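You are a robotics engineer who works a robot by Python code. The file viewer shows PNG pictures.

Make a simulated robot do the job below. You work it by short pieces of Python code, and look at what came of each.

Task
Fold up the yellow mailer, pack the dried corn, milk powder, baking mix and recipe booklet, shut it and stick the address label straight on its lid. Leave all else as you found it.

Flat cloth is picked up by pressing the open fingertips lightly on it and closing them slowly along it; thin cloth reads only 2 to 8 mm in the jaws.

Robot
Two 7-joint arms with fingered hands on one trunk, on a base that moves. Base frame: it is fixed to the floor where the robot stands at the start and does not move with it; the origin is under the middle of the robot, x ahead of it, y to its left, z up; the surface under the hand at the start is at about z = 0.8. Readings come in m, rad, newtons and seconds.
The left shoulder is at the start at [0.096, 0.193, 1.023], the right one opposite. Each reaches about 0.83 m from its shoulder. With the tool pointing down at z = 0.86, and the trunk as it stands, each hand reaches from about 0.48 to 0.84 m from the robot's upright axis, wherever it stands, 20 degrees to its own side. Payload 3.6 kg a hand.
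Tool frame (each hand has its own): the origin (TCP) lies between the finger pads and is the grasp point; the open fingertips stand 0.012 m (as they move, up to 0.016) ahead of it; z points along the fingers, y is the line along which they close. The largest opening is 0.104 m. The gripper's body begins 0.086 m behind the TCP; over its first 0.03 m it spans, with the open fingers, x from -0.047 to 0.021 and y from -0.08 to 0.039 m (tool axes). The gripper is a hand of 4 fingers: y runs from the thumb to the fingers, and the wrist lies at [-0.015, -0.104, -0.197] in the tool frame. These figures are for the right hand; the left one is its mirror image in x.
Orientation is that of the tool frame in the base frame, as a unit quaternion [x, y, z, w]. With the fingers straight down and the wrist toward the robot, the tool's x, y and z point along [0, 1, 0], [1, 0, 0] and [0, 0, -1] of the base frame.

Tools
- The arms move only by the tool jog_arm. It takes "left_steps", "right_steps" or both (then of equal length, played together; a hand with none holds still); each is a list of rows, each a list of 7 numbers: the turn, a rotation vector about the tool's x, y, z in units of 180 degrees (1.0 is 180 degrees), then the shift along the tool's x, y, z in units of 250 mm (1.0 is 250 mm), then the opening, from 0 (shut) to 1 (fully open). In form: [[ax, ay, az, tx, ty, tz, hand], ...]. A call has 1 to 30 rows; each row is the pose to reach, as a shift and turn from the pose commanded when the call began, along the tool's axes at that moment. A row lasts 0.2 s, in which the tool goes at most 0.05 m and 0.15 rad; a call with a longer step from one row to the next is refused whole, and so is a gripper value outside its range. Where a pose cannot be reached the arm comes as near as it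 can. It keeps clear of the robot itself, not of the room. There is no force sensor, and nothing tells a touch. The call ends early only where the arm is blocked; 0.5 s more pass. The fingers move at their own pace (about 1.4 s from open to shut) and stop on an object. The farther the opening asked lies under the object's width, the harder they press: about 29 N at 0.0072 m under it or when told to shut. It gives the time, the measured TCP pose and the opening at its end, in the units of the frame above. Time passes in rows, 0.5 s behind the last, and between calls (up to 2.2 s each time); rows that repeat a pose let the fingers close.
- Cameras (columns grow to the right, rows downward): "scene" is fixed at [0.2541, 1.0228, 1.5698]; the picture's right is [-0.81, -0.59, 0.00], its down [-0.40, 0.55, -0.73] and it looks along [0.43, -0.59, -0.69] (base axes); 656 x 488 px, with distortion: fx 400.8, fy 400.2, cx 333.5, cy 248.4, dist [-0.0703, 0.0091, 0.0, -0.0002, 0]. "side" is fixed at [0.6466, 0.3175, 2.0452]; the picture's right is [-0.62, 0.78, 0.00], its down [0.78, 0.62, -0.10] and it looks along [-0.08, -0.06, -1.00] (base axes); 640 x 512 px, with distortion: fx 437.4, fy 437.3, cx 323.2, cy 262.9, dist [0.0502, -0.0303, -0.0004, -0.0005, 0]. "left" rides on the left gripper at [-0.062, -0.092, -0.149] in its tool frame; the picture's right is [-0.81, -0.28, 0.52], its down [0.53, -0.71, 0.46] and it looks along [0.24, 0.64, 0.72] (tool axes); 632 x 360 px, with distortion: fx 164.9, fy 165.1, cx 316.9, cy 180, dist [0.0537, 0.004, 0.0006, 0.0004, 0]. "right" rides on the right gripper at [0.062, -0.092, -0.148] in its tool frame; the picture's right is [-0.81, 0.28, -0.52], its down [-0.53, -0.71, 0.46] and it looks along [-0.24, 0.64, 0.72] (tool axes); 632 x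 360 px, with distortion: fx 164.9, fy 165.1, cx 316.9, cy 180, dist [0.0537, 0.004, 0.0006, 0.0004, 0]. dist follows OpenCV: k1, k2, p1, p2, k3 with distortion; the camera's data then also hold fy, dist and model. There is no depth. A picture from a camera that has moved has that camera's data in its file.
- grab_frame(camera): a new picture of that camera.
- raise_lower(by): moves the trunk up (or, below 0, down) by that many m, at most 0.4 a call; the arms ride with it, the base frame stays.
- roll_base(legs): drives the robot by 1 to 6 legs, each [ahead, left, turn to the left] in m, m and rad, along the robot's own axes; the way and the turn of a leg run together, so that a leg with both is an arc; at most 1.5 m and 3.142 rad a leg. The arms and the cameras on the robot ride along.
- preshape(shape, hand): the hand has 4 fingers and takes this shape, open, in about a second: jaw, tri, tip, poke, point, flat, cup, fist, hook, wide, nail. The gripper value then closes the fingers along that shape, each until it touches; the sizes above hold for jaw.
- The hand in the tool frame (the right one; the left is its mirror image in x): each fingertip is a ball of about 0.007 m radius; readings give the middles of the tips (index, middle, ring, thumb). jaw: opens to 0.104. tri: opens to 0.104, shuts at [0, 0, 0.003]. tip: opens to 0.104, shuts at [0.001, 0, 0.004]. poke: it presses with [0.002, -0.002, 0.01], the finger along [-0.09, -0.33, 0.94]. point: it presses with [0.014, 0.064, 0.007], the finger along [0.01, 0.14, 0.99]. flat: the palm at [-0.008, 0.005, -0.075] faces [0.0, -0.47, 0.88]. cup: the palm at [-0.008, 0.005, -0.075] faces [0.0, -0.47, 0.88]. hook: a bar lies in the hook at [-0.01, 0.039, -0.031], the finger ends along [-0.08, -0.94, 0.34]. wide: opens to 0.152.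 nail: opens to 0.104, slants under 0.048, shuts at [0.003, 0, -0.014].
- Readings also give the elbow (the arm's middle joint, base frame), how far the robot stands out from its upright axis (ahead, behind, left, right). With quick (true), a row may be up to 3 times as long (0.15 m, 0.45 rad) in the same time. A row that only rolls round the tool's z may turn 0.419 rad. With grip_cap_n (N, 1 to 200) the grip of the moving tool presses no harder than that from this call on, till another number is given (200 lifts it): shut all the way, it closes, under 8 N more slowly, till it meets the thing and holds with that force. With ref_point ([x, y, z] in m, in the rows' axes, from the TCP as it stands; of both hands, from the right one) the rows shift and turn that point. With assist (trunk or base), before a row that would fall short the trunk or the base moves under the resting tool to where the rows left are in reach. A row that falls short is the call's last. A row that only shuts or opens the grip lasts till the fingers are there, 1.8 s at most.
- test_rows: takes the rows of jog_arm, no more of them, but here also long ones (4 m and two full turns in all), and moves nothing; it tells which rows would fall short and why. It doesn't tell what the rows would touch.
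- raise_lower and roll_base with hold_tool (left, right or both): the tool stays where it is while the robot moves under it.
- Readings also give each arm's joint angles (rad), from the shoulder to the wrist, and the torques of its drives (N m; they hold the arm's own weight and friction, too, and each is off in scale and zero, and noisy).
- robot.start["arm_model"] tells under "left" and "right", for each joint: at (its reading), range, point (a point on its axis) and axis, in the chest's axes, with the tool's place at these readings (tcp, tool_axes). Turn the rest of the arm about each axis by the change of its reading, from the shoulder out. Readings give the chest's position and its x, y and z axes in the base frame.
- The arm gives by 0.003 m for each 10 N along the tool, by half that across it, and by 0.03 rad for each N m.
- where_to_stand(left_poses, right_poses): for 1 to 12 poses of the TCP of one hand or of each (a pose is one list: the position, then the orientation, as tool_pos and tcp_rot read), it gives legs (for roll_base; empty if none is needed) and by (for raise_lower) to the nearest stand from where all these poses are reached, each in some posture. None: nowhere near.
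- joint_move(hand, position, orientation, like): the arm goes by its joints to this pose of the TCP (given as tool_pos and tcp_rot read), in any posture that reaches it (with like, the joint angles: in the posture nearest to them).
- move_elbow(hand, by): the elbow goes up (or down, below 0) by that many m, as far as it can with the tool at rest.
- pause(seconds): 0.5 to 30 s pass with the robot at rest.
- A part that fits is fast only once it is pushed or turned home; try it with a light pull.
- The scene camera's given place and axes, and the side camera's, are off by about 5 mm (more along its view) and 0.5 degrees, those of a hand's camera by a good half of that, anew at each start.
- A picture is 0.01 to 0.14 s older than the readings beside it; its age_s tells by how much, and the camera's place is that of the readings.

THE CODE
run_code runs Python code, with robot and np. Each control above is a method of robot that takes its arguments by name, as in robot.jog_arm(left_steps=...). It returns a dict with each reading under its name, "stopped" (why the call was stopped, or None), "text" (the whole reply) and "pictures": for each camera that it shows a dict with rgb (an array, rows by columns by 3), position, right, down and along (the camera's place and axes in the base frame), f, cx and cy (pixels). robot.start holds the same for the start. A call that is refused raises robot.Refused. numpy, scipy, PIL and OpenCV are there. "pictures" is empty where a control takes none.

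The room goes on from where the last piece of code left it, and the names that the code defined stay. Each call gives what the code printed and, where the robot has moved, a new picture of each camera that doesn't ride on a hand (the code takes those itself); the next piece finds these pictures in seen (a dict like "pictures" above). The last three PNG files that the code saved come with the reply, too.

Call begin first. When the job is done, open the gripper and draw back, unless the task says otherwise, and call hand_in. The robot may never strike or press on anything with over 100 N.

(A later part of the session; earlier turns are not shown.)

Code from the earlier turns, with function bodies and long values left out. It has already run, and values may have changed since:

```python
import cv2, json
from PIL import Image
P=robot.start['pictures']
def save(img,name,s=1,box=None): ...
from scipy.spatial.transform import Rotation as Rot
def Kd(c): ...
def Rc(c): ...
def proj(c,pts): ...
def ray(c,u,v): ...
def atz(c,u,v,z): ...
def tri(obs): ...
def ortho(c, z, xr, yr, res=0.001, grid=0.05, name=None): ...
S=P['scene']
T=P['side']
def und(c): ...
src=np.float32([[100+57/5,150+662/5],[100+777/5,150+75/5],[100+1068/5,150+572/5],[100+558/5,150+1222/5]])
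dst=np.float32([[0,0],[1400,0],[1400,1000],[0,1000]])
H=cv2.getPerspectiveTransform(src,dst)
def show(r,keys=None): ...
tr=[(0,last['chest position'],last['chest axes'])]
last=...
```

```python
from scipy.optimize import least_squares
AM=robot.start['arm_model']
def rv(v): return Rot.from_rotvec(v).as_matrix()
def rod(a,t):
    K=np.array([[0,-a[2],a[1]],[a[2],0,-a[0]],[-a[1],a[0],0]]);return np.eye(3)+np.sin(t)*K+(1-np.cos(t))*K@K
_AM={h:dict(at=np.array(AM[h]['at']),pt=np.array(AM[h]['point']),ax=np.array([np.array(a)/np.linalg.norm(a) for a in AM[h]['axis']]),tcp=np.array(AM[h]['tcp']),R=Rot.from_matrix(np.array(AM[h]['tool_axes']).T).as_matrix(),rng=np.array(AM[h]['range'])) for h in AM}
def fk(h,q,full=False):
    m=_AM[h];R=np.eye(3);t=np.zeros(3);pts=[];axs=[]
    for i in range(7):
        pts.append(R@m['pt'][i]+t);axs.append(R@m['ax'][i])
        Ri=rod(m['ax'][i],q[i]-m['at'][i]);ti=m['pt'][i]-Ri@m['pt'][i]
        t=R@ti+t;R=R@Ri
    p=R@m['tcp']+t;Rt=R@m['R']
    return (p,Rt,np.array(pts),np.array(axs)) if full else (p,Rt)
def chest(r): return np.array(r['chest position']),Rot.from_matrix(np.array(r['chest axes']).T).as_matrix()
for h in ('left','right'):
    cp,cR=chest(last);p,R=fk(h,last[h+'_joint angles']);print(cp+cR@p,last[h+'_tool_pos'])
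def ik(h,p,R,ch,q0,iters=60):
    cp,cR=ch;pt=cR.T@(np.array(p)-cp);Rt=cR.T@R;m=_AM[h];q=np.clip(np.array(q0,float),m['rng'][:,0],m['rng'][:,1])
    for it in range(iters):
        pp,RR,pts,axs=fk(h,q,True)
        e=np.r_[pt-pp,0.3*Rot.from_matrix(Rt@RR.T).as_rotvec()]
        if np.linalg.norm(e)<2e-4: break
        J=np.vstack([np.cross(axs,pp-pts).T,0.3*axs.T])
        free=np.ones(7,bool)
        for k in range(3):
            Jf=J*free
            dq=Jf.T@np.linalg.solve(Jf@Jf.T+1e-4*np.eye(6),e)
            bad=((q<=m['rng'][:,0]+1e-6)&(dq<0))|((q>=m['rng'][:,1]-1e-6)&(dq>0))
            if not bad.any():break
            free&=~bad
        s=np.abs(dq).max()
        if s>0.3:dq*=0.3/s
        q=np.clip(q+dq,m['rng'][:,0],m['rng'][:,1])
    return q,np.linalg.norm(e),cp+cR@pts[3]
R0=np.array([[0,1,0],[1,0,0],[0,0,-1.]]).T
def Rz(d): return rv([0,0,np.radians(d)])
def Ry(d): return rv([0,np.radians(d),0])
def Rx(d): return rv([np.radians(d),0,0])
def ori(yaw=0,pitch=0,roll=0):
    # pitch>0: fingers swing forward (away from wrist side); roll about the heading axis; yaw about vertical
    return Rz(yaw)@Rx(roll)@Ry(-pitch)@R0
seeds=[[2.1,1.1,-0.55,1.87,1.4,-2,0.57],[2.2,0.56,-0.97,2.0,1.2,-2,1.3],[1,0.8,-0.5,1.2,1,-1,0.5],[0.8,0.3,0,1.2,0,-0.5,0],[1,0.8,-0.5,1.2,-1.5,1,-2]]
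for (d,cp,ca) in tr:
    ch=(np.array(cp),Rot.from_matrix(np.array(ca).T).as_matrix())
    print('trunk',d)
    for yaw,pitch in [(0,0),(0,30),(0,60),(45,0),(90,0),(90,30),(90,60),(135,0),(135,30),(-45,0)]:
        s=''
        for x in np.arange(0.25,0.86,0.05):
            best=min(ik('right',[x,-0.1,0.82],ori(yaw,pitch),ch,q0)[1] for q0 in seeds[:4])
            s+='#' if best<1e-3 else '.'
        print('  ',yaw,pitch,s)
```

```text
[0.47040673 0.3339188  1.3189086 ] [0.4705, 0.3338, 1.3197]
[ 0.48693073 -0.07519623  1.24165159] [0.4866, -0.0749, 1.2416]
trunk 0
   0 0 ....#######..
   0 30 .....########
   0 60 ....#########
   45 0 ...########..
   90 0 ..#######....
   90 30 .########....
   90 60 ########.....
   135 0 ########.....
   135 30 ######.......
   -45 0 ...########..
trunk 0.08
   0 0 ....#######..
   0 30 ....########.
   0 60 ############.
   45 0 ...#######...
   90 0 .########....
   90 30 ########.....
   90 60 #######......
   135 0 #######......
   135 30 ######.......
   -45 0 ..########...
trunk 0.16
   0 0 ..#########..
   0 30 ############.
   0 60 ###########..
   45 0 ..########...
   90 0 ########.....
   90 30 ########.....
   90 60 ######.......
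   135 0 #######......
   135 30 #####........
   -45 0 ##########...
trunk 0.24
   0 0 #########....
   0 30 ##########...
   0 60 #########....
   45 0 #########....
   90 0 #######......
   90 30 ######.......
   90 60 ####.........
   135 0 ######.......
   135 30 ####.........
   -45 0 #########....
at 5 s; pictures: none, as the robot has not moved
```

```python
from scipy.spatial.transform import Slerp
cmd={};grip={'left':1.0,'right':1.0}
def meas(h,r=None):
    r=r or last
    return np.array(r[h+'_tool_pos'],float),Rot.from_quat(r[h+'_tcp_rot']).as_matrix()
def sync(hs=('left','right')):
    for h in hs: cmd[h]=meas(h)
def rowof(h,p,R,g):
    p0,R0_=cmd[h]
    return list(Rot.from_matrix(R0_.T@R).as_rotvec()/np.pi)+list(R0_.T@(np.array(p)-p0)/0.25)+[float(np.clip(g,0,1))]
def interp(a,b,n):
    out=[];w=Rot.from_matrix(a[1].T@b[1]).as_rotvec()
    for i in range(1,n+1):
        t=i/n;out.append((a[0]+(b[0]-a[0])*t,a[1]@rv(w*t),a[2]+(b[2]-a[2])*t))
    return out
def nsteps(a,b,v,w):
    return max(1,int(np.ceil(np.linalg.norm(b[0]-a[0])/v-1e-6)),int(np.ceil(np.linalg.norm(Rot.from_matrix(a[1].T@b[1]).as_rotvec())/w-1e-6)))
class Short(Exception):pass
def play(paths,strict=True,**kw):
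    global last
    n=max(len(v) for v in paths.values())
    for h in paths: paths[h]=list(paths[h])+[paths[h][-1]]*(n-len(paths[h]))
    for i in range(0,n,30):
        args={h+'_steps':[rowof(h,*x) for x in paths[h][i:i+30]] for h in paths}
        last=robot.jog_arm(**args,**kw)
        for h in paths:
            e=paths[h][min(i+29,n-1)];cmd[h]=(np.array(e[0],float),e[1]);grip[h]=e[2]
        if last['stopped']:
            print('STOPPED:',last['stopped']);print(last['text'].split('clock')[0]);sync(paths.keys())
            if strict: raise Short(last['stopped'])
            return last
    return last
def cur(h): return (cmd[h][0],cmd[h][1],grip[h])
def mk(h,wps,v=0.035,w=0.12):
    a=cur(h);out=[]
    for wp in wps:
        wp=list(wp)+[None]*(3-len(wp))
        b=(a[0] if wp[0] is None else np.array(wp[0],float),a[1] if wp[1] is None else wp[1],a[2] if wp[2] is None else wp[2])
        out+=interp(a,b,nsteps(a,b,v,w));a=b
    return out
def go(h,p=None,R=None,g=None,v=0.035,w=0.12,**kw):
    return play({h:mk(h,[(p,R,g)],v,w)},**kw)
def gos(h,wps,v=0.035,w=0.12,**kw): return play({h:mk(h,wps,v,w)},**kw)
def go2(L,Rr,v=0.035,w=0.12,**kw):
    ends={}
    for h,wp in (('left',L),('right',Rr)):
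        a=cur(h);wp=list(wp)+[None]*(3-len(wp))
        ends[h]=(a,(a[0] if wp[0] is None else np.array(wp[0],float),a[1] if wp[1] is None else wp[1],a[2] if wp[2] is None else wp[2]))
    n=max(nsteps(a,b,v,w) for a,b in ends.values())
    return play({h:interp(a,b,n) for h,(a,b) in ends.items()},**kw)
def err(h):
    p,R=meas(h);return np.round((p-cmd[h][0])*1000,1),np.round(np.degrees(Rot.from_matrix(R@cmd[h][1].T).as_rotvec()),1)
def shape(h,s):
    global last
    last=robot.preshape(shape=s,hand=h);grip[h]=1.0;return last
def tips(h,r=None):
    r=r or last;p,R=meas(h,r);return p+np.array(r[h+'_fingertips'])@R.T
def cam(n):
    r=robot.grab_frame(camera=n);return r['pictures'][n]
def roll(legs,**kw):
    global last
    last=robot.roll_base(legs=legs,**kw);sync();print('base',last['robot x, y, heading'],last['stopped']);return last
def trunk(by,**kw):
    global last
    last=robot.raise_lower(by=by,**kw);sync();print('trunk',last['trunk travel left (down, up)'],last['stopped']);return last
trunk(-0.10)
roll([[0.12,0.08,0.08]])
show(last)
for s in ['jaw','tri','tip','nail','poke','point','flat','hook','wide','cup']:
    shape('right',s)
    print(s,1.0,last['right_width'],last['right_fingertips'])
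    for g in ([0.7,0.46,0.3,0.15,0.0] if s in('jaw','nail','tip') else [0.5,0.0]):
        go('right',g=g);print('  ',g,last['right_width'],last['right_fingertips'])
shape('right','jaw')
```

```text
trunk [-0.39, 0.146] None
base [0.1207, 0.0848, 0.077] None
left [0.557  0.4548 1.2215] [ 0.679  0.734  0.    -0.002] w 0.1034 q [ 2.08  1.05 -0.59  1.78  1.33 -2.01  0.52] elb [0.32 0.56 1.18]
right [0.6058 0.0485 1.1438] [0.678 0.735 0.001 0.   ] w 0.1037 q [ 2.1   0.52 -0.94  2.    1.16 -2.01  1.21] elb [ 0.49 -0.21  1.18]
chest [0.1711, 0.0896, 1.1646] 29.1 trav [-0.389, 0.147] base [0.1207, 0.0848, 0.077] stop None
jaw 1.0 0.1037 [[0.0058, 0.0575, 0.003], [-0.0111, 0.0588, 0.0039], [-0.0279, 0.0587, -0.0006], [0.0003, -0.0589, 0.0024]]
   0.7 0.0734 [[0.0063, 0.0437, 0.0039], [-0.0113, 0.045, 0.0036], [-0.0272, 0.0443, 0.0002], [-0.0002, -0.0415, 0.0032]]
   0.46 0.0461 [[0.0065, 0.0298, 0.0043], [-0.0112, 0.0315, 0.0045], [-0.0276, 0.032, 0.0006], [-0.0003, -0.0313, 0.003]]
   0.3 0.0328 [[0.0061, 0.021, 0.0045], [-0.011, 0.0212, 0.0036], [-0.0278, 0.0229, -0.0001], [0.0006, -0.0224, 0.0017]]
   0.15 0.0147 [[0.0061, 0.011, 0.0028], [-0.0118, 0.0124, 0.003], [-0.0267, 0.0161, 0.0002], [0.0013, -0.0075, 0.0002]]
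   0.0 0.0002 [[0.007, 0.0043, 0.0041], [-0.0105, 0.0029, 0.0031], [-0.0269, 0.0036, 0.0013], [-0.0016, -0.0011, 0.001]]
tri 1.0 0.0979 [[0.0089, 0.0547, 0.0043], [-0.0091, 0.0558, 0.0045], [-0.0247, -0.0077, -0.054], [0.0009, -0.0552, 0.0037]]
   0.5 0.052 [[0.0089, 0.033, 0.0036], [-0.0092, 0.034, 0.004], [-0.0253, -0.0061, -0.0548], [-0.0004, -0.0344, 0.0029]]
   0.0 0.0002 [[0.0092, 0.0026, 0.004], [-0.0096, 0.0029, 0.0051], [-0.0253, -0.0061, -0.0548], [-0.0001, -0.0054, 0.0029]]
tip 1.0 0.0941 [[0.0033, 0.0545, 0.0043], [-0.0095, -0.0048, -0.0461], [-0.0253, -0.0061, -0.0548], [-0.0006, -0.0524, 0.0032]]
   0.7 0.0733 [[-0.0003, 0.0424, 0.0042], [-0.0089, -0.0035, -0.0467], [-0.0253, -0.0061, -0.0548], [-0.0004, -0.0436, 0.0035]]
   0.46 0.0467 [[0.0002, 0.0297, 0.0033], [-0.0089, -0.0035, -0.0467], [-0.0253, -0.0061, -0.0548], [-0.0003, -0.0318, 0.0022]]
   0.3 0.0306 [[-0.0004, 0.021, 0.0041], [-0.0089, -0.0035, -0.0467], [-0.0253, -0.0061, -0.0548], [0.0008, -0.023, 0.003]]
   0.15 0.0168 [[0.0001, 0.0149, 0.0038], [-0.0089, -0.004, -0.0479], [-0.0241, -0.0061, -0.0563], [-0.0001, -0.0147, 0.0029]]
   0.0 0.0 [[0.0025, 0.0024, 0.0042], [-0.0082, -0.0032, -0.0486], [-0.0241, -0.0061, -0.0563], [-0.0012, -0.0052, 0.0029]]
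nail 1.0 0.0955 [[-0.0006, 0.0548, 0.0037], [-0.0091, -0.0044, -0.047], [-0.025, -0.0065, -0.055], [0.0006, -0.0545, 0.0032]]
   0.7 0.0718 [[0.0001, 0.0428, 0.0037], [-0.0091, -0.0044, -0.047], [-0.025, -0.0065, -0.055], [-0.0005, -0.0447, 0.0026]]
   0.46 0.0476 [[0.0004, 0.0307, -0.0128], [-0.0091, -0.0044, -0.047], [-0.025, -0.0065, -0.055], [0.0012, -0.0318, -0.0146]]
   0.3 0.0306 [[0.002, 0.0209, -0.0141], [-0.0091, -0.0044, -0.047], [-0.025, -0.0072, -0.056], [0.0023, -0.0233, -0.015]]
   0.15 0.0155 [[0.0029, 0.0152, -0.0138], [-0.0091, -0.0044, -0.047], [-0.025, -0.0072, -0.0544], [0.0024, -0.0158, -0.0153]]
   0.0 0.0001 [[0.0038, 0.0043, -0.0131], [-0.0079, -0.0035, -0.0459], [-0.0246, -0.0068, -0.0562], [0.0022, -0.0075, -0.0153]]
poke 1.0 0.0001 [[0.0016, 0.0016, 0.0024], [-0.0091, -0.0049, -0.0413], [-0.0249, -0.0069, -0.0494], [0.0094, -0.0001, -0.0384]]
   0.5 0.0001 [[0.003, 0.0011, 0.0033], [-0.009, -0.0033, -0.0463], [-0.0254, -0.0066, -0.0544], [0.0056, -0.0028, -0.0413]]
   0.0 0.0001 [[0.003, 0.0011, 0.0033], [-0.009, -0.0033, -0.0463], [-0.0254, -0.0066, -0.0544], [0.0056, -0.0028, -0.0413]]
point 1.0 0.0001 [[0.0143, 0.0657, -0.0012], [-0.01, -0.007, -0.055], [-0.0247, -0.0103, -0.0559], [0.0176, 0.0341, -0.0282]]
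   0.5 0.0001 [[0.0144, 0.0632, -0.0005], [-0.0096, -0.0075, -0.0569], [-0.0245, -0.0102, -0.0632], [0.0182, 0.0315, -0.0267]]
   0.0 0.0001 [[0.0144, 0.0632, -0.0005], [-0.0096, -0.0075, -0.0569], [-0.0245, -0.0102, -0.0632], [0.0182, 0.0315, -0.0267]]
flat 1.0 0.096 [[0.0107, 0.0938, -0.0216], [-0.0107, 0.099, -0.0115], [-0.0322, 0.0896, -0.0148], [0.0423, 0.056, -0.0466]]
   0.5 0.096 [[0.0123, 0.0962, -0.0252], [-0.011, 0.106, -0.0189], [-0.0324, 0.097, -0.0236], [0.041, 0.0569, -0.0463]]
   0.0 0.096 [[0.0123, 0.0962, -0.0252], [-0.011, 0.106, -0.0189], [-0.0324, 0.097, -0.0236], [0.041, 0.0569, -0.0463]]
hook 1.0 0.04 [[0.0077, 0.0349, -0.0163], [-0.0102, 0.0402, -0.0091], [-0.0277, 0.0372, -0.014], [0.0492, 0.0499, -0.0429]]
   0.5 0.0199 [[0.0066, 0.0102, -0.0328], [-0.0098, 0.0124, -0.0291], [-0.0283, 0.0083, -0.0339], [0.0479, 0.0496, -0.0418]]
   0.0 0.0004 [[0.0064, 0.003, -0.0544], [-0.0101, 0.0028, -0.0521], [-0.0274, 0.0006, -0.0563], [0.0438, 0.051, -0.0421]]
wide 1.0 0.1265 [[0.0065, 0.0759, -0.0106], [-0.0111, 0.081, -0.0119], [-0.0252, 0.0758, -0.0122], [0.0064, -0.0769, -0.0101]]
   0.5 0.0746 [[0.0063, 0.0449, 0.004], [-0.011, 0.0454, 0.0043], [-0.0268, 0.0467, -0.0004], [-0.0001, -0.0459, 0.0029]]
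   0.0 0.0 [[0.0061, 0.0027, 0.0039], [-0.0112, 0.0023, 0.0027], [-0.0274, 0.0037, 0.0003], [-0.0001, -0.0061, 0.002]]
cup 1.0 0.055 [[0.019, 0.0979, -0.0273], [-0.0093, 0.1042, -0.0174], [-0.0378, 0.0975, -0.0227], [0.0526, 0.0402, -0.0344]]
   0.5 0.0341 [[0.017, 0.0845, -0.0129], [-0.0096, 0.0931, -0.0071], [-0.0356, 0.0839, -0.011], [0.0538, 0.0403, -0.0349]]
   0.0 0.0 [[0.0093, 0.0176, -0.0019], [-0.0102, 0.0188, 0.0034], [-0.0367, 0.0961, -0.0227], [0.0543, 0.0411, -0.0339]]
at 76 s; pictures: scene, side
```

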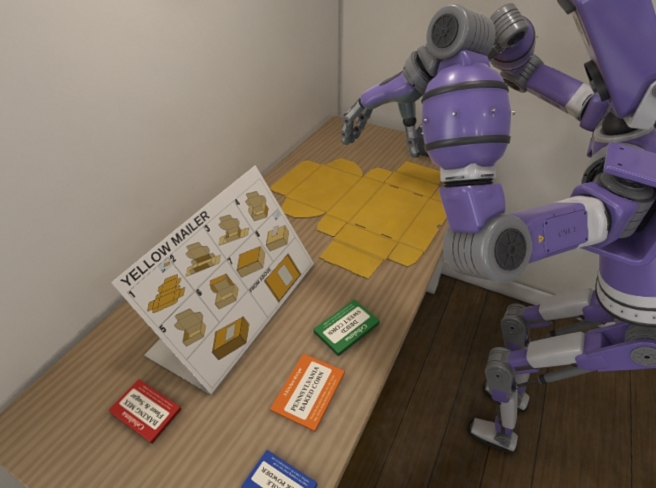

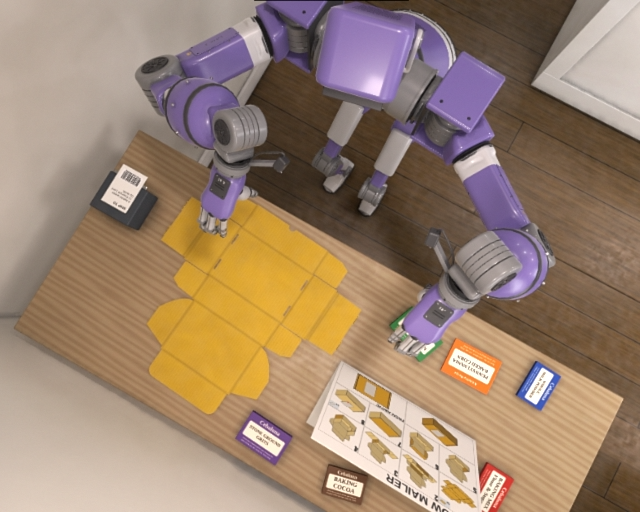

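```python
go2(([0.60,0.30,0.93],ori(-15)),([0.62,-0.06,0.90],ori(25)))
shape('right','nail');go('right',g=0.35)
show(last)
cl=cam('left');cr=cam('right')
save(cl['rgb'],'a.png',2);save(cr['rgb'],'b.png',2)
save(cr['rgb'],'c.png',6,(260,130,420,260))
```

```text
left [0.6022 0.3011 0.9285] [0.791 0.612 0.    0.   ] w 0.1034 q [ 1.45  1.02 -0.94  2.14  0.95 -1.29  0.67] elb [0.31 0.55 1.07]
right [ 0.6206 -0.0603  0.8992] [ 0.538  0.843 -0.002 -0.001] w 0.0361 q [ 1.6   1.12 -1.23  2.16  0.93 -1.1   0.74] elb [ 0.37 -0.36  1.1 ]
chest [0.1705, 0.0896, 1.169] 28.8 trav [-0.394, 0.142] base [0.1208, 0.085, 0.077] stop None
at 82 s; pictures: scene, side, a.png, b.png, c.png
```

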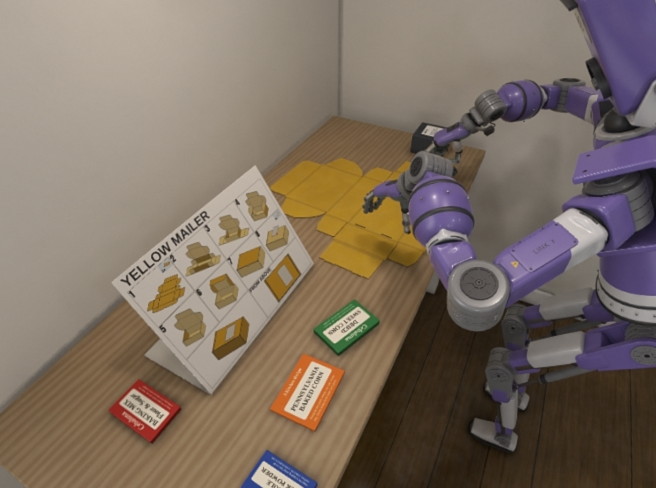

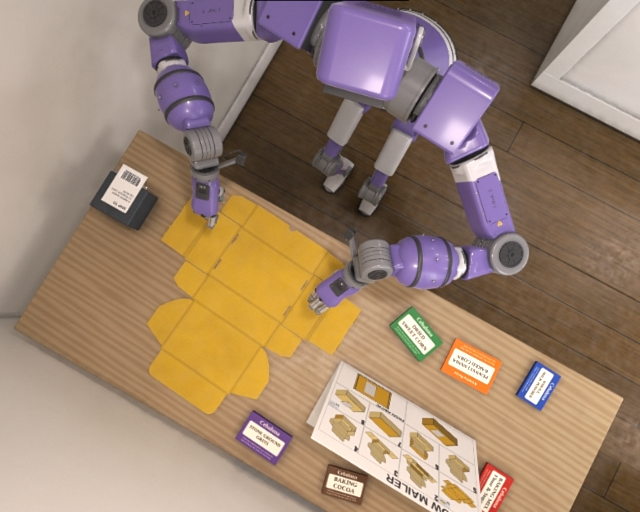

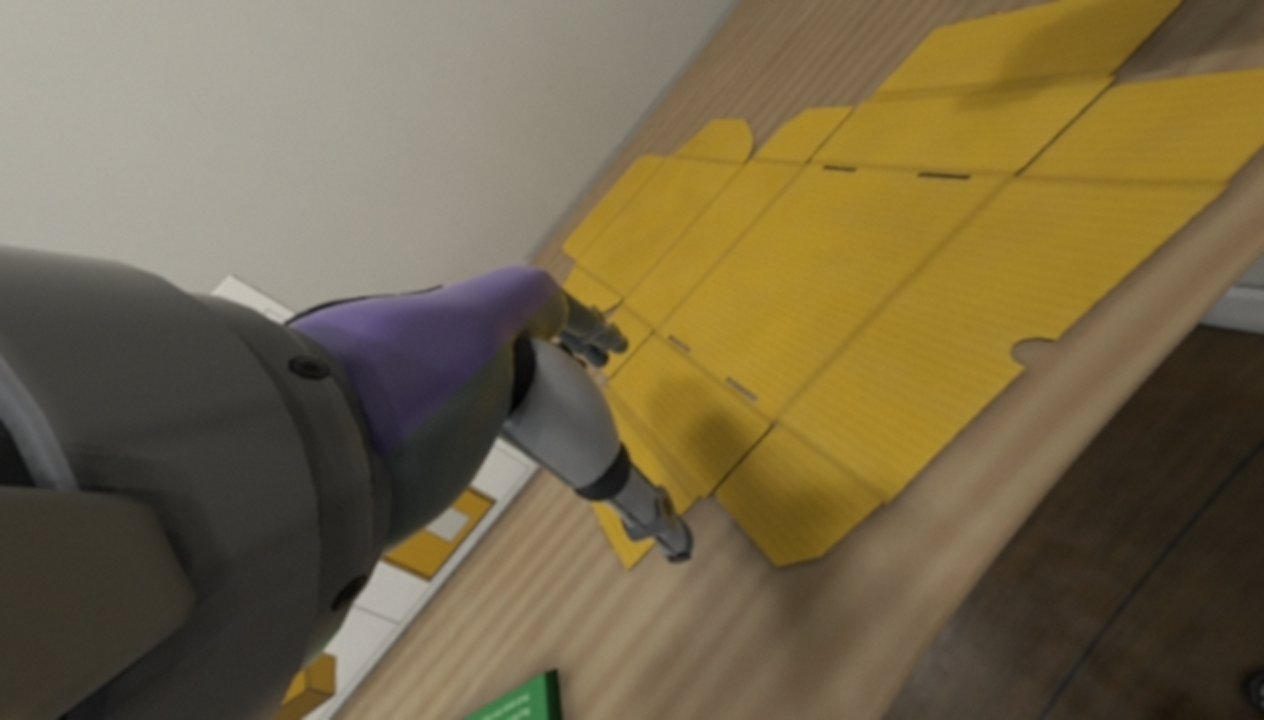

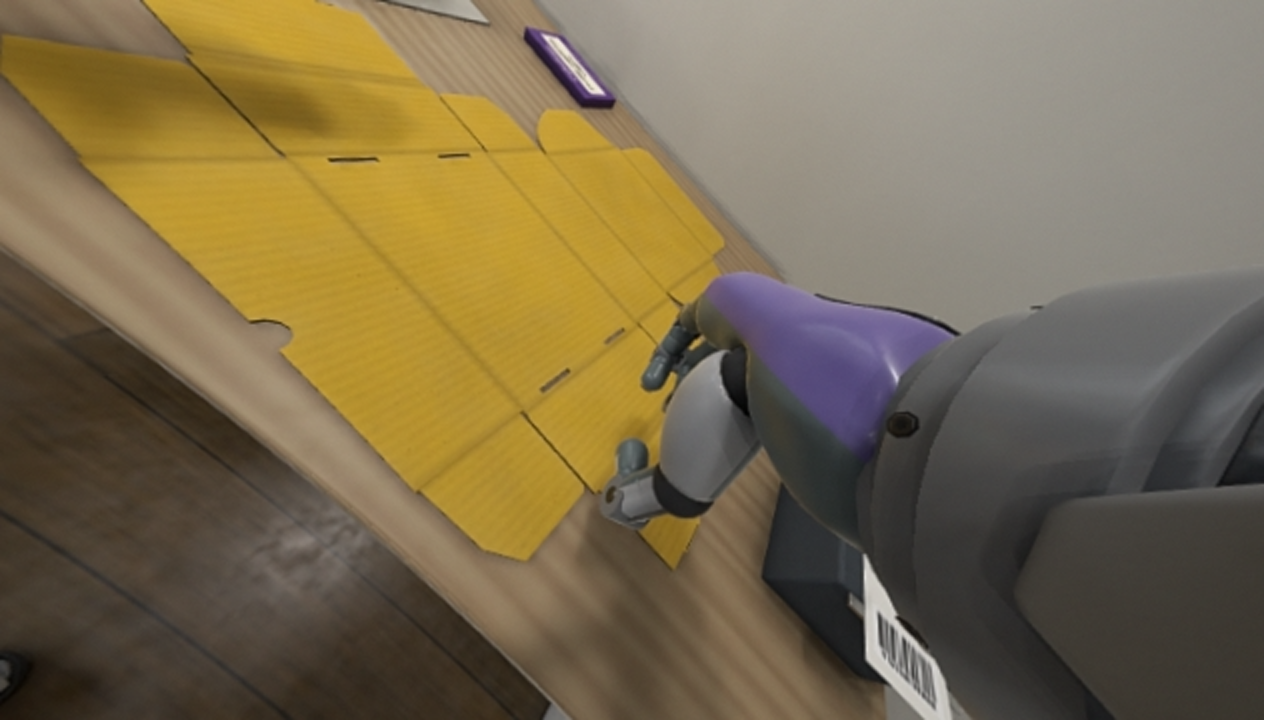

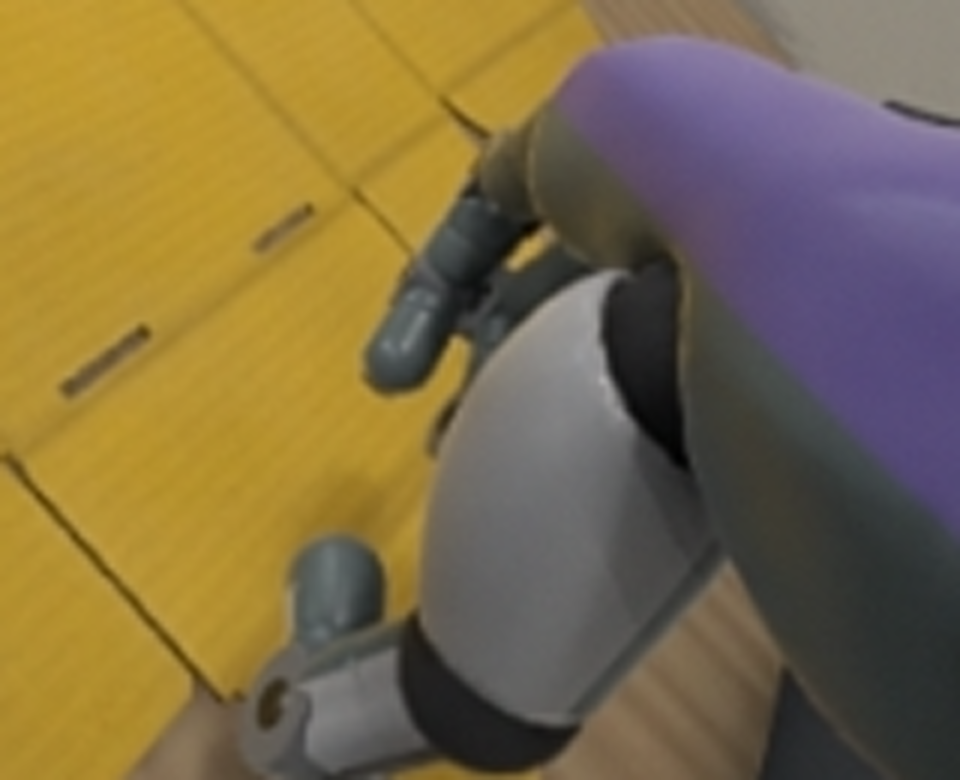

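```python
def o2(c,u,v): return (c,(u-0.5)/2,(v-0.5)/2)
prs={'FL':((775,424),(283,155)),'FR':((1016,175),(524,413)),'slotFL':((741,389),(353,159)),'slotBL':((679,343),(454,156)),'slotFR':((944,176),(555,381)),'slotBR':((840,168),(615,336)),'frontL':((888,501),(81,160)),'frontR':((1226,186),(419,491))}
for k,(a,b) in prs.items():
    p,e=tri([o2(cl,*a),o2(cr,*b)]);print(k,np.round(p,4),e)
def orthoF(c,org,yaw,z,ur,vr,res=0.0005,grid=0.02):
    Rm=Rz(yaw)
    c2=dict(c);c2['position']=Rm.T@(c['position']-np.array([org[0],org[1],0]))
    for k in('right','down','along'):c2[k]=Rm.T@c[k]
    return ortho(c2,z,ur,vr,res,grid)
save(orthoF(cl,(0.691,0.124),4.7,0.8,(-0.2,0.42),(-0.32,0.32),0.0006,0.05),'a.png')
save(orthoF(cr,(0.691,0.124),4.7,0.8,(-0.2,0.42),(-0.32,0.32),0.0006,0.05),'b.png')
save(orthoF(T,(0.688,0.119),4.7,0.8,(-0.2,0.42),(-0.32,0.32),0.0006,0.05),'c.png')
```

```text
FL [0.5978 0.2375 0.8043] [array([-0. , -0.1]), array([-0.1,  0. ])]
FR [ 0.6184 -0.0098  0.8058] [array([0.5, 0.2]), array([ 0.3, -0.2])]
slotFL [0.6372 0.2346 0.806 ] [array([0.4, 0.4]), array([ 0.6, -0.2])]
slotBL [0.7231 0.2415 0.8059] [array([0.5, 0.5]), array([ 0.7, -0.4])]
slotFR [ 0.6561 -0.0014  0.8065] [array([0.6, 0.4]), array([ 0.5, -0.4])]
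slotBR [0.742  0.0056 0.8072] [array([0.3, 0.3]), array([ 0.3, -0.2])]
frontL [0.5204 0.227  0.8043] [array([-0.1, -0.1]), array([-0.2,  0. ])]
frontR [ 0.5409 -0.0147  0.8044] [array([-0.1, -0. ]), array([-0.1,  0.1])]
at 82 s; pictures: a.png, b.png, c.png
```

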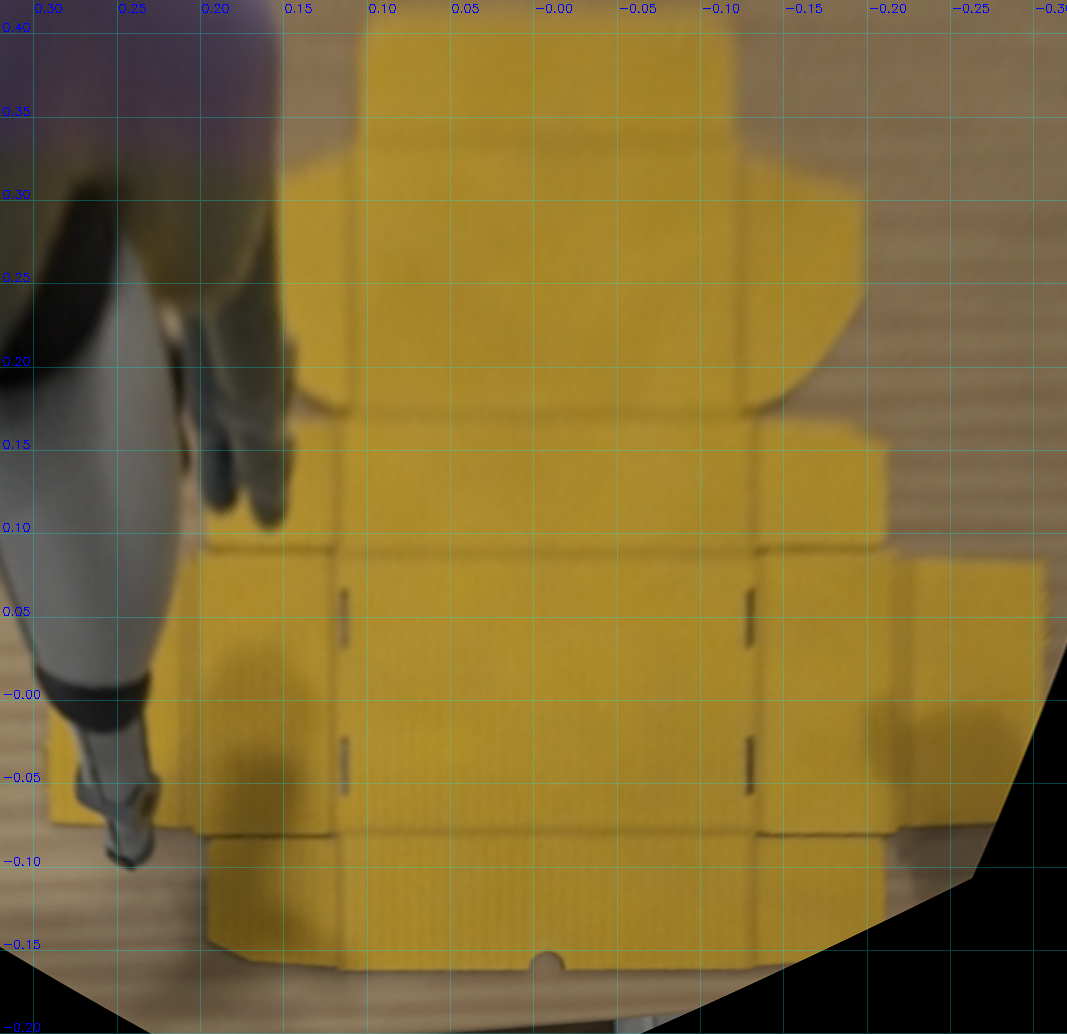

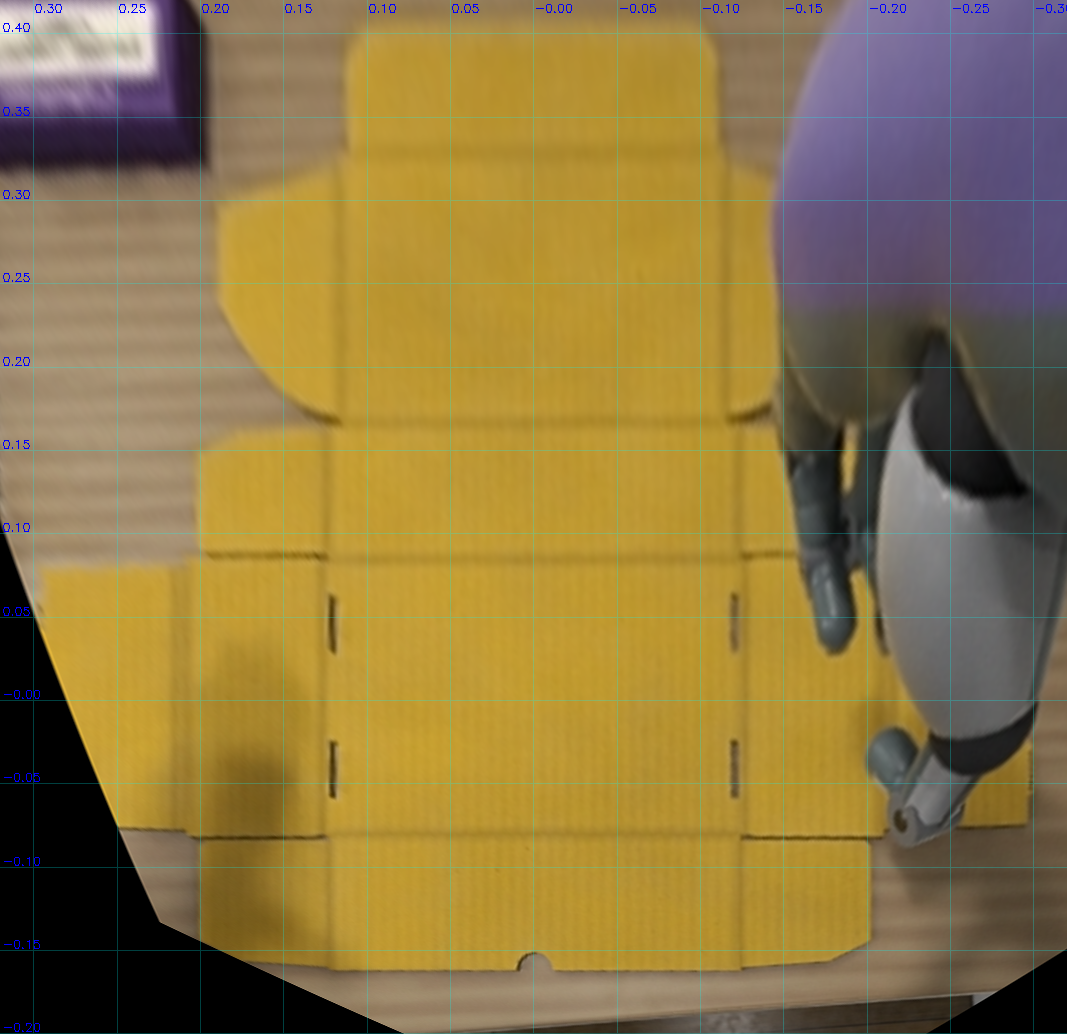

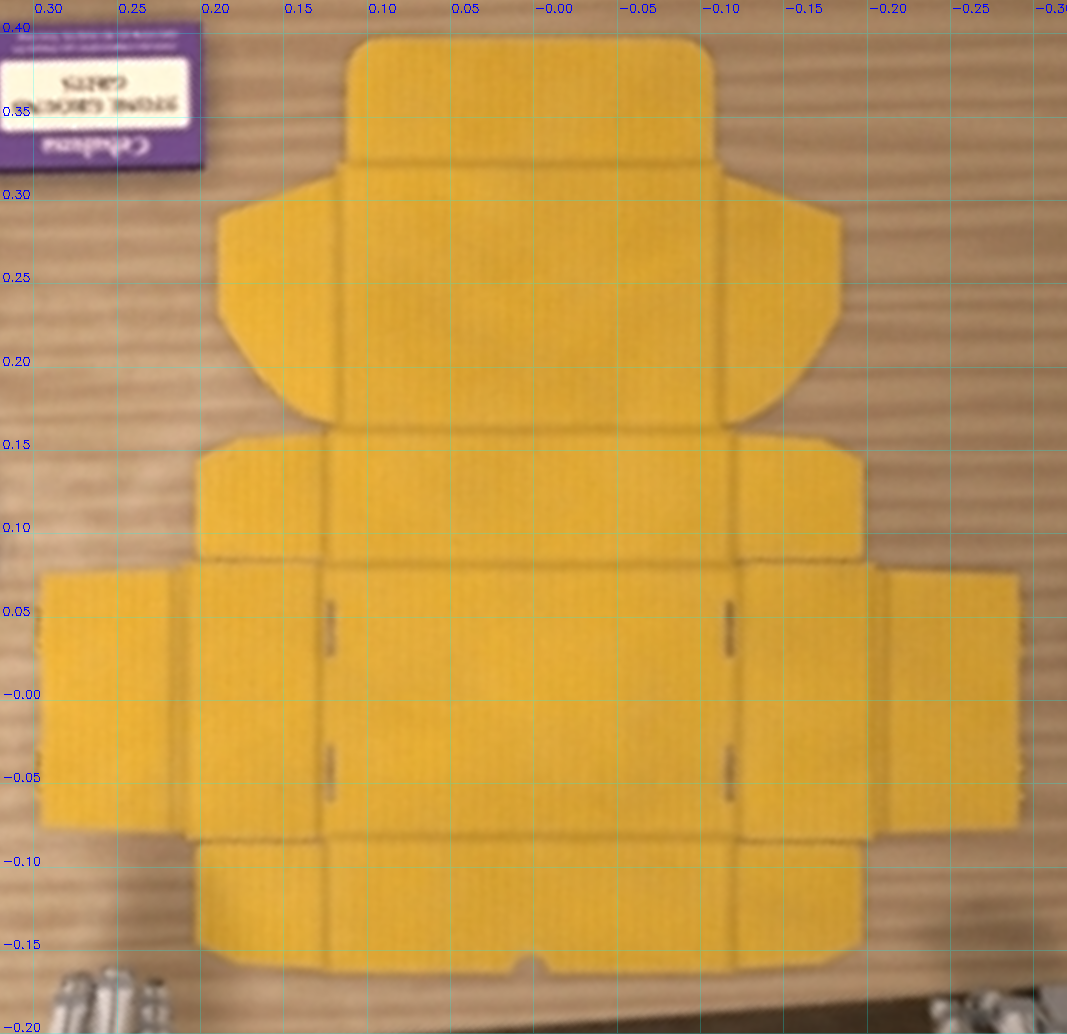

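```python
shape('right','jaw')
go('right',[0.58,-0.15,0.95],ori(25))
go('left',[0.69,0.125,0.86],ori(-45),0.6)
go('left',[0.69,0.125,0.825])
for z in np.arange(0.822,0.8065,-0.002):
    go('left',[0.69,0.125,z])
    print(round(z,4),err('left'),np.round(tips('left')[:,2]-0.007,4),last['left_joint torques'])
    if err('left')[0][2]>3.0:break
```

```text
0.822 (array([ 1.7, -0.2,  1.1]), array([-0.2, -0.1,  0.2])) [0.8126 0.8124 0.8154 0.8134] [16.06, 0.17, 5.9, 2.64, -0.01, 0.65, 0.15]
0.82 (array([ 1.4, -0.4,  1. ]), array([-0.2, -0.1,  0.2])) [0.8105 0.8103 0.8133 0.8113] [16.26, -0.23, 5.77, 2.51, 0.0, 0.69, 0.1]
0.818 (array([1.3, 0.2, 1.1]), array([-0.2, -0.1,  0.2])) [0.8086 0.8084 0.8114 0.8094] [15.92, -0.16, 5.97, 2.26, 0.02, 0.71, 0.05]
0.816 (array([ 0.8, -0.1,  0.2]), array([-0.2, -0.1,  0.2])) [0.8057 0.8055 0.8085 0.8065] [16.0, 0.08, 5.64, 2.54, -0.01, 0.69, 0.06]
0.814 (array([2.5, 0.5, 1.8]), array([-0.2, -0.2,  0.2])) [0.8054 0.8052 0.8082 0.806 ] [15.19, 0.28, 5.43, 2.19, 0.18, 0.6, 0.04]
0.812 (array([2.9, 0.3, 3.5]), array([-0.3, -0.2,  0.2])) [0.8051 0.8049 0.8079 0.8057] [13.93, 0.3, 4.82, 1.68, -0.09, 0.3, 0.04]
at 90 s; pictures: scene, side
```

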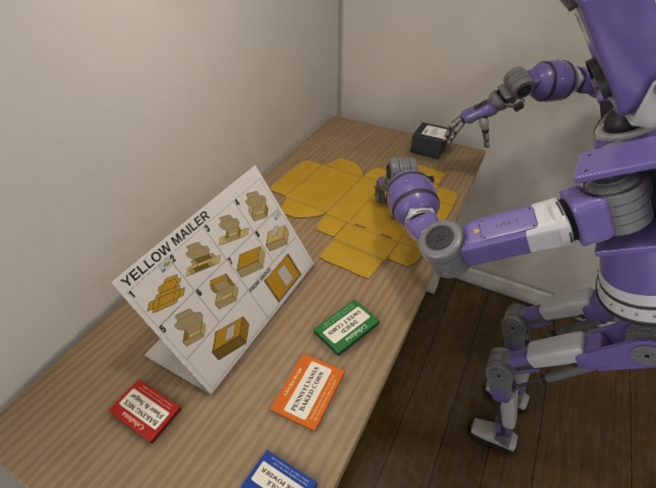

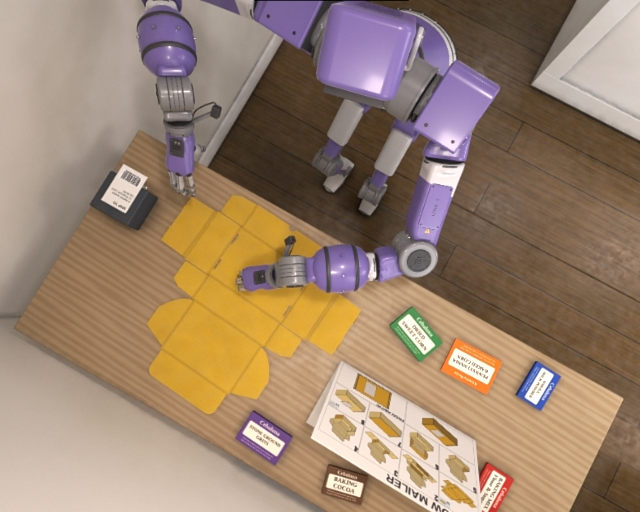

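```python
ZT=0.8038;ZC=0.8053
box={'c':np.array([0.691,0.1207]),'yaw':4.75}
def W(u,v,h=0.0):
    return np.r_[box['c'],ZC]+Rz(box['yaw'])@np.array([u,v,h])
def OB(yaw=0,pitch=0,roll=0): return ori(box['yaw']+yaw,pitch,roll)
go('left',[0.69,0.125,0.811])
shape('right','nail');go('right',g=0.45)
pc=W(0.076-0.012,-0.293+0.012,0)
gos('right',[(pc+[0,0,0.10],OB(45)),(pc+[0,0,0.012],OB(45))])
cr=cam('right')
def mark(c,pts,s=1,col=(255,0,0),boxc=None):
    im=c['rgb'];off=np.zeros(2)
    if boxc is not None: im=im[boxc[1]:boxc[3],boxc[0]:boxc[2]];off=np.array(boxc[:2])
    im=cv2.resize(im,None,fx=s,fy=s,interpolation=cv2.INTER_CUBIC)
    for uv in proj(c,pts):
        q=(uv-off+0.5)*s-0.5
        cv2.circle(im,(int(round(q[0])),int(round(q[1]))),2,col,-1)
    return im
t=tips('right');print(t,err('right'))
save(mark(cr,[W(0.076,-0.293),W(0.076,-0.214),t[0],t[3]],5,boxc=(240,130,420,290)),'a.png')
```

```text
[[ 0.79752958 -0.1306311   0.83130263]
 [ 0.78103955 -0.16332593  0.86399249]
 [ 0.79350892 -0.17571857  0.87264334]
 [ 0.75800095 -0.1774783   0.83280157]] (array([ 0.3, -0.9,  0. ]), array([-0. ,  0.3, -0.1]))
at 95 s; pictures: scene, side, a.png
```

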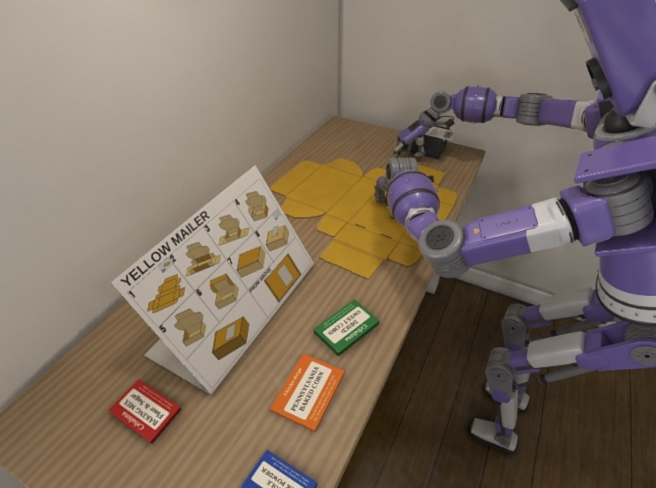

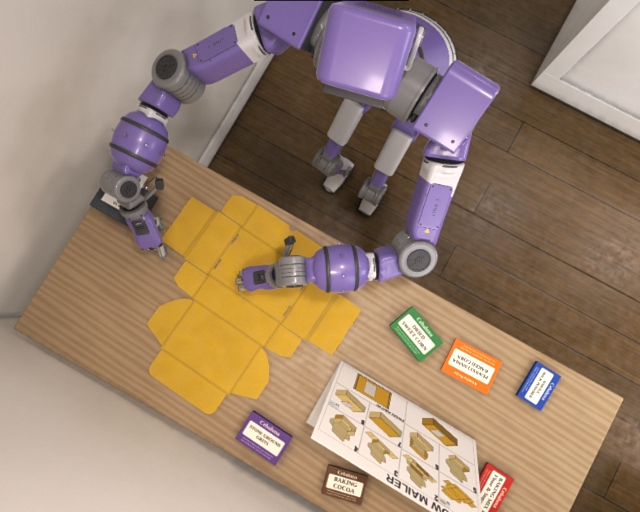

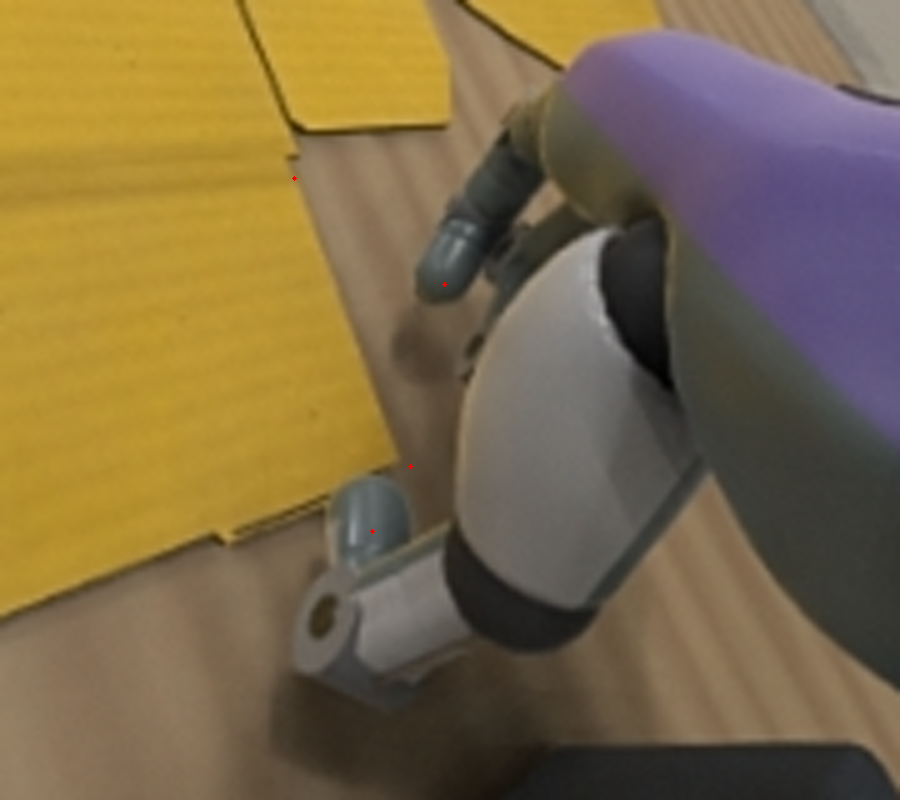

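```python
pc=W(0.076-0.014,-0.293+0.014,0)
go('right',pc+[0,0,0.002])
for dz in np.arange(0.0,-0.013,-0.0015):
    go('right',pc+[0,0,dz])
    print(round(dz,4),err('right'),np.round(tips('right')[[0,3],2]-0.007,4),last['right_joint torques'])
    if err('right')[0][2]>1.8:break
ims=[]
def snap(n,boxc,s,pts=[]):
    c=cam(n);return mark(c,pts,s,boxc=boxc) if len(pts) else cv2.resize(c['rgb'][boxc[1]:boxc[3],boxc[0]:boxc[2]],None,fx=s,fy=s,interpolation=cv2.INTER_CUBIC)
B=(260,150,400,280)
ims.append(snap('right',B,4))
go('right',g=0.0,grip_cap_n=5);print(last['right_width'],tips('right')[[0,3]])
ims.append(snap('right',B,4))
go('right',cmd['right'][0]+[0,0,0.016],v=0.008);print(last['right_width'],tips('right')[[0,3]])
ims.append(snap('right',B,4))
save(np.hstack(ims),'a.png')
```

```text
0.0 (array([-0.4, -0.4,  1.2]), array([-0.2,  0.2, -0.1])) [0.8135 0.815 ] [23.49, 4.08, 7.77, 3.38, 0.26, 0.29, 0.01]
-0.0015 (array([ 0.3, -1.4,  0.4]), array([-0.2,  0.2, -0.1])) [0.8112 0.8127] [24.03, 3.02, 8.04, 3.23, 0.22, 0.26, 0.04]
-0.003 (array([-0.7, -2.3,  1.4]), array([-0.2,  0.2, -0.1])) [0.8107 0.8122] [23.5, 3.58, 7.83, 3.35, 0.27, 0.24, 0.06]
-0.0045 (array([-0.8, -1.1,  0.7]), array([-0.2,  0.2, -0.1])) [0.8085 0.81  ] [23.35, 3.29, 7.87, 3.14, 0.28, 0.29, -0.02]
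-0.006 (array([ 0.5, -2.1,  2.1]), array([-0.2,  0.2, -0.1])) [0.8084 0.8099] [23.32, 2.94, 8.24, 3.31, 0.32, 0.22, -0.02]
0.0 [[ 0.77662042 -0.14751798  0.81467925]
 [ 0.7702019  -0.15754536  0.81523087]]
0.0 [[ 0.77474713 -0.14947867  0.83049146]
 [ 0.76989337 -0.1578163   0.83221045]]
at 102 s; pictures: scene, side, a.png
```

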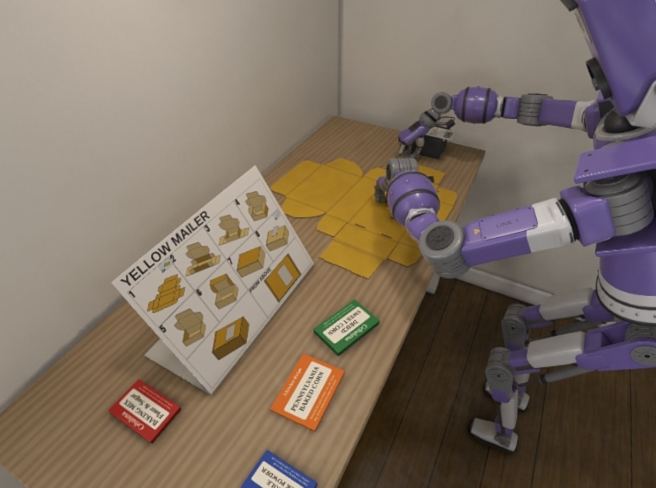

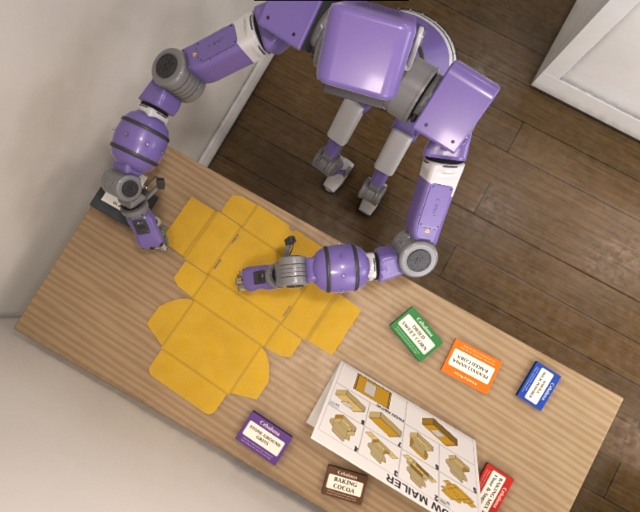

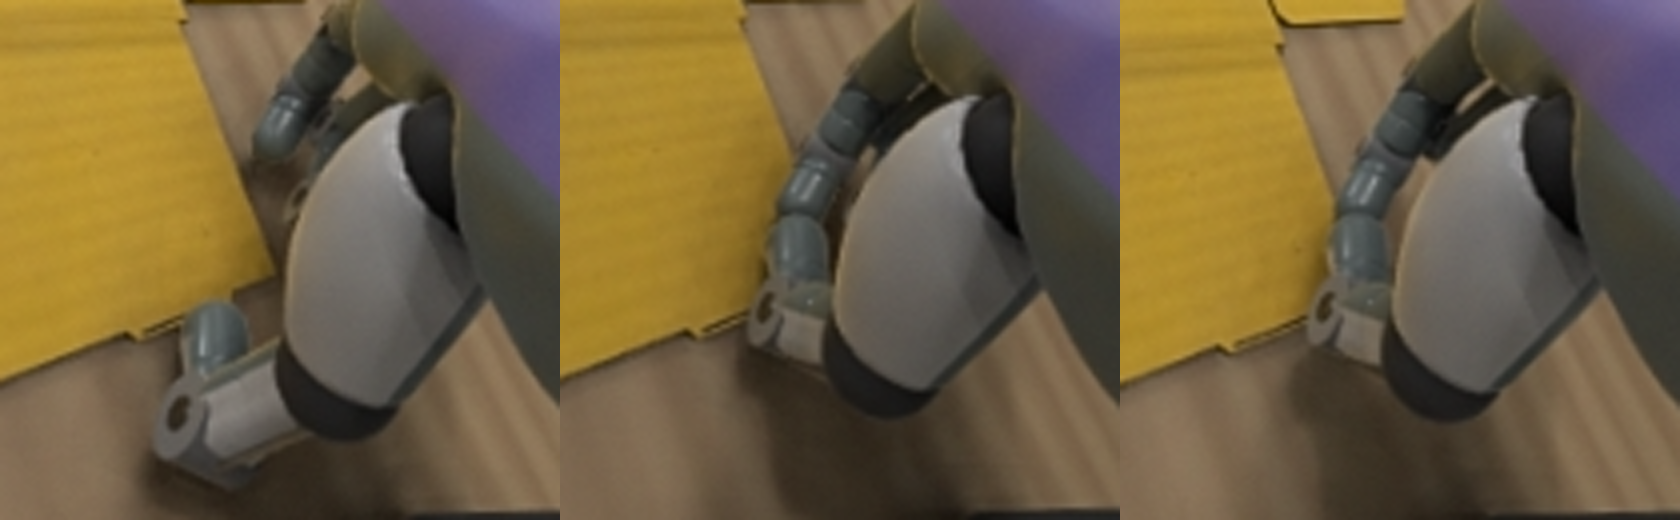

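```python
go('right',g=0.45);go('right',g=0.45)
go('right',pc+[0,0,-0.005],v=0.01)
for dz in [-0.007,-0.0085,-0.010,-0.0115,-0.013]:
    go('right',pc+[0,0,dz])
    print(round(dz,4),err('right'),np.round(tips('right')[[0,3],2]-0.007,4),last['right_joint torques'])
ims=[]
ims.append(snap('right',B,4))
go('right',g=0.0,grip_cap_n=5);print(last['right_width'],tips('right')[[0,3]])
ims.append(snap('right',B,4))
go('right',cmd['right'][0]+[0,0,0.02],v=0.008);print(last['right_width'],tips('right')[[0,3]])
ims.append(snap('right',B,4))
save(np.hstack(ims),'a.png')
```

```text
-0.007 (array([ 0.3, -1.2, -0.9]), array([-0.1,  0.1, -0.1])) [0.8047 0.8043] [23.79, 3.57, 7.55, 3.7, 0.23, 0.24, 0.03]
-0.0085 (array([-1.5, -1.8,  1.2]), array([-0.2,  0.1, -0.1])) [0.8053 0.8049] [23.82, 3.14, 7.74, 3.29, 0.27, 0.23, 0.01]
-0.01 (array([-0.3, -2.4,  0.7]), array([-0.1,  0.1,  0. ])) [0.8033 0.8029] [23.56, 3.05, 7.57, 3.06, 0.26, 0.18, -0.03]
-0.0115 (array([ 0.5, -1. ,  1.7]), array([-0.3,  0.2, -0.1])) [0.8027 0.8041] [22.27, 3.01, 6.44, 3.47, 0.02, 0.2, 0.0]
-0.013 (array([-0.3, -0.7,  3. ]), array([-0.3,  0.2, -0.1])) [0.8025 0.8039] [21.01, 2.93, 5.78, 2.28, -0.11, 0.12, -0.05]
0.0405 [[ 0.79184237 -0.13258943  0.80804485]
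 [ 0.75698104 -0.17264054  0.80914277]]
0.0245 [[ 0.78613212 -0.13787157  0.82768294]
 [ 0.76175391 -0.16714215  0.82912383]]
at 110 s; pictures: scene, side, a.png
```

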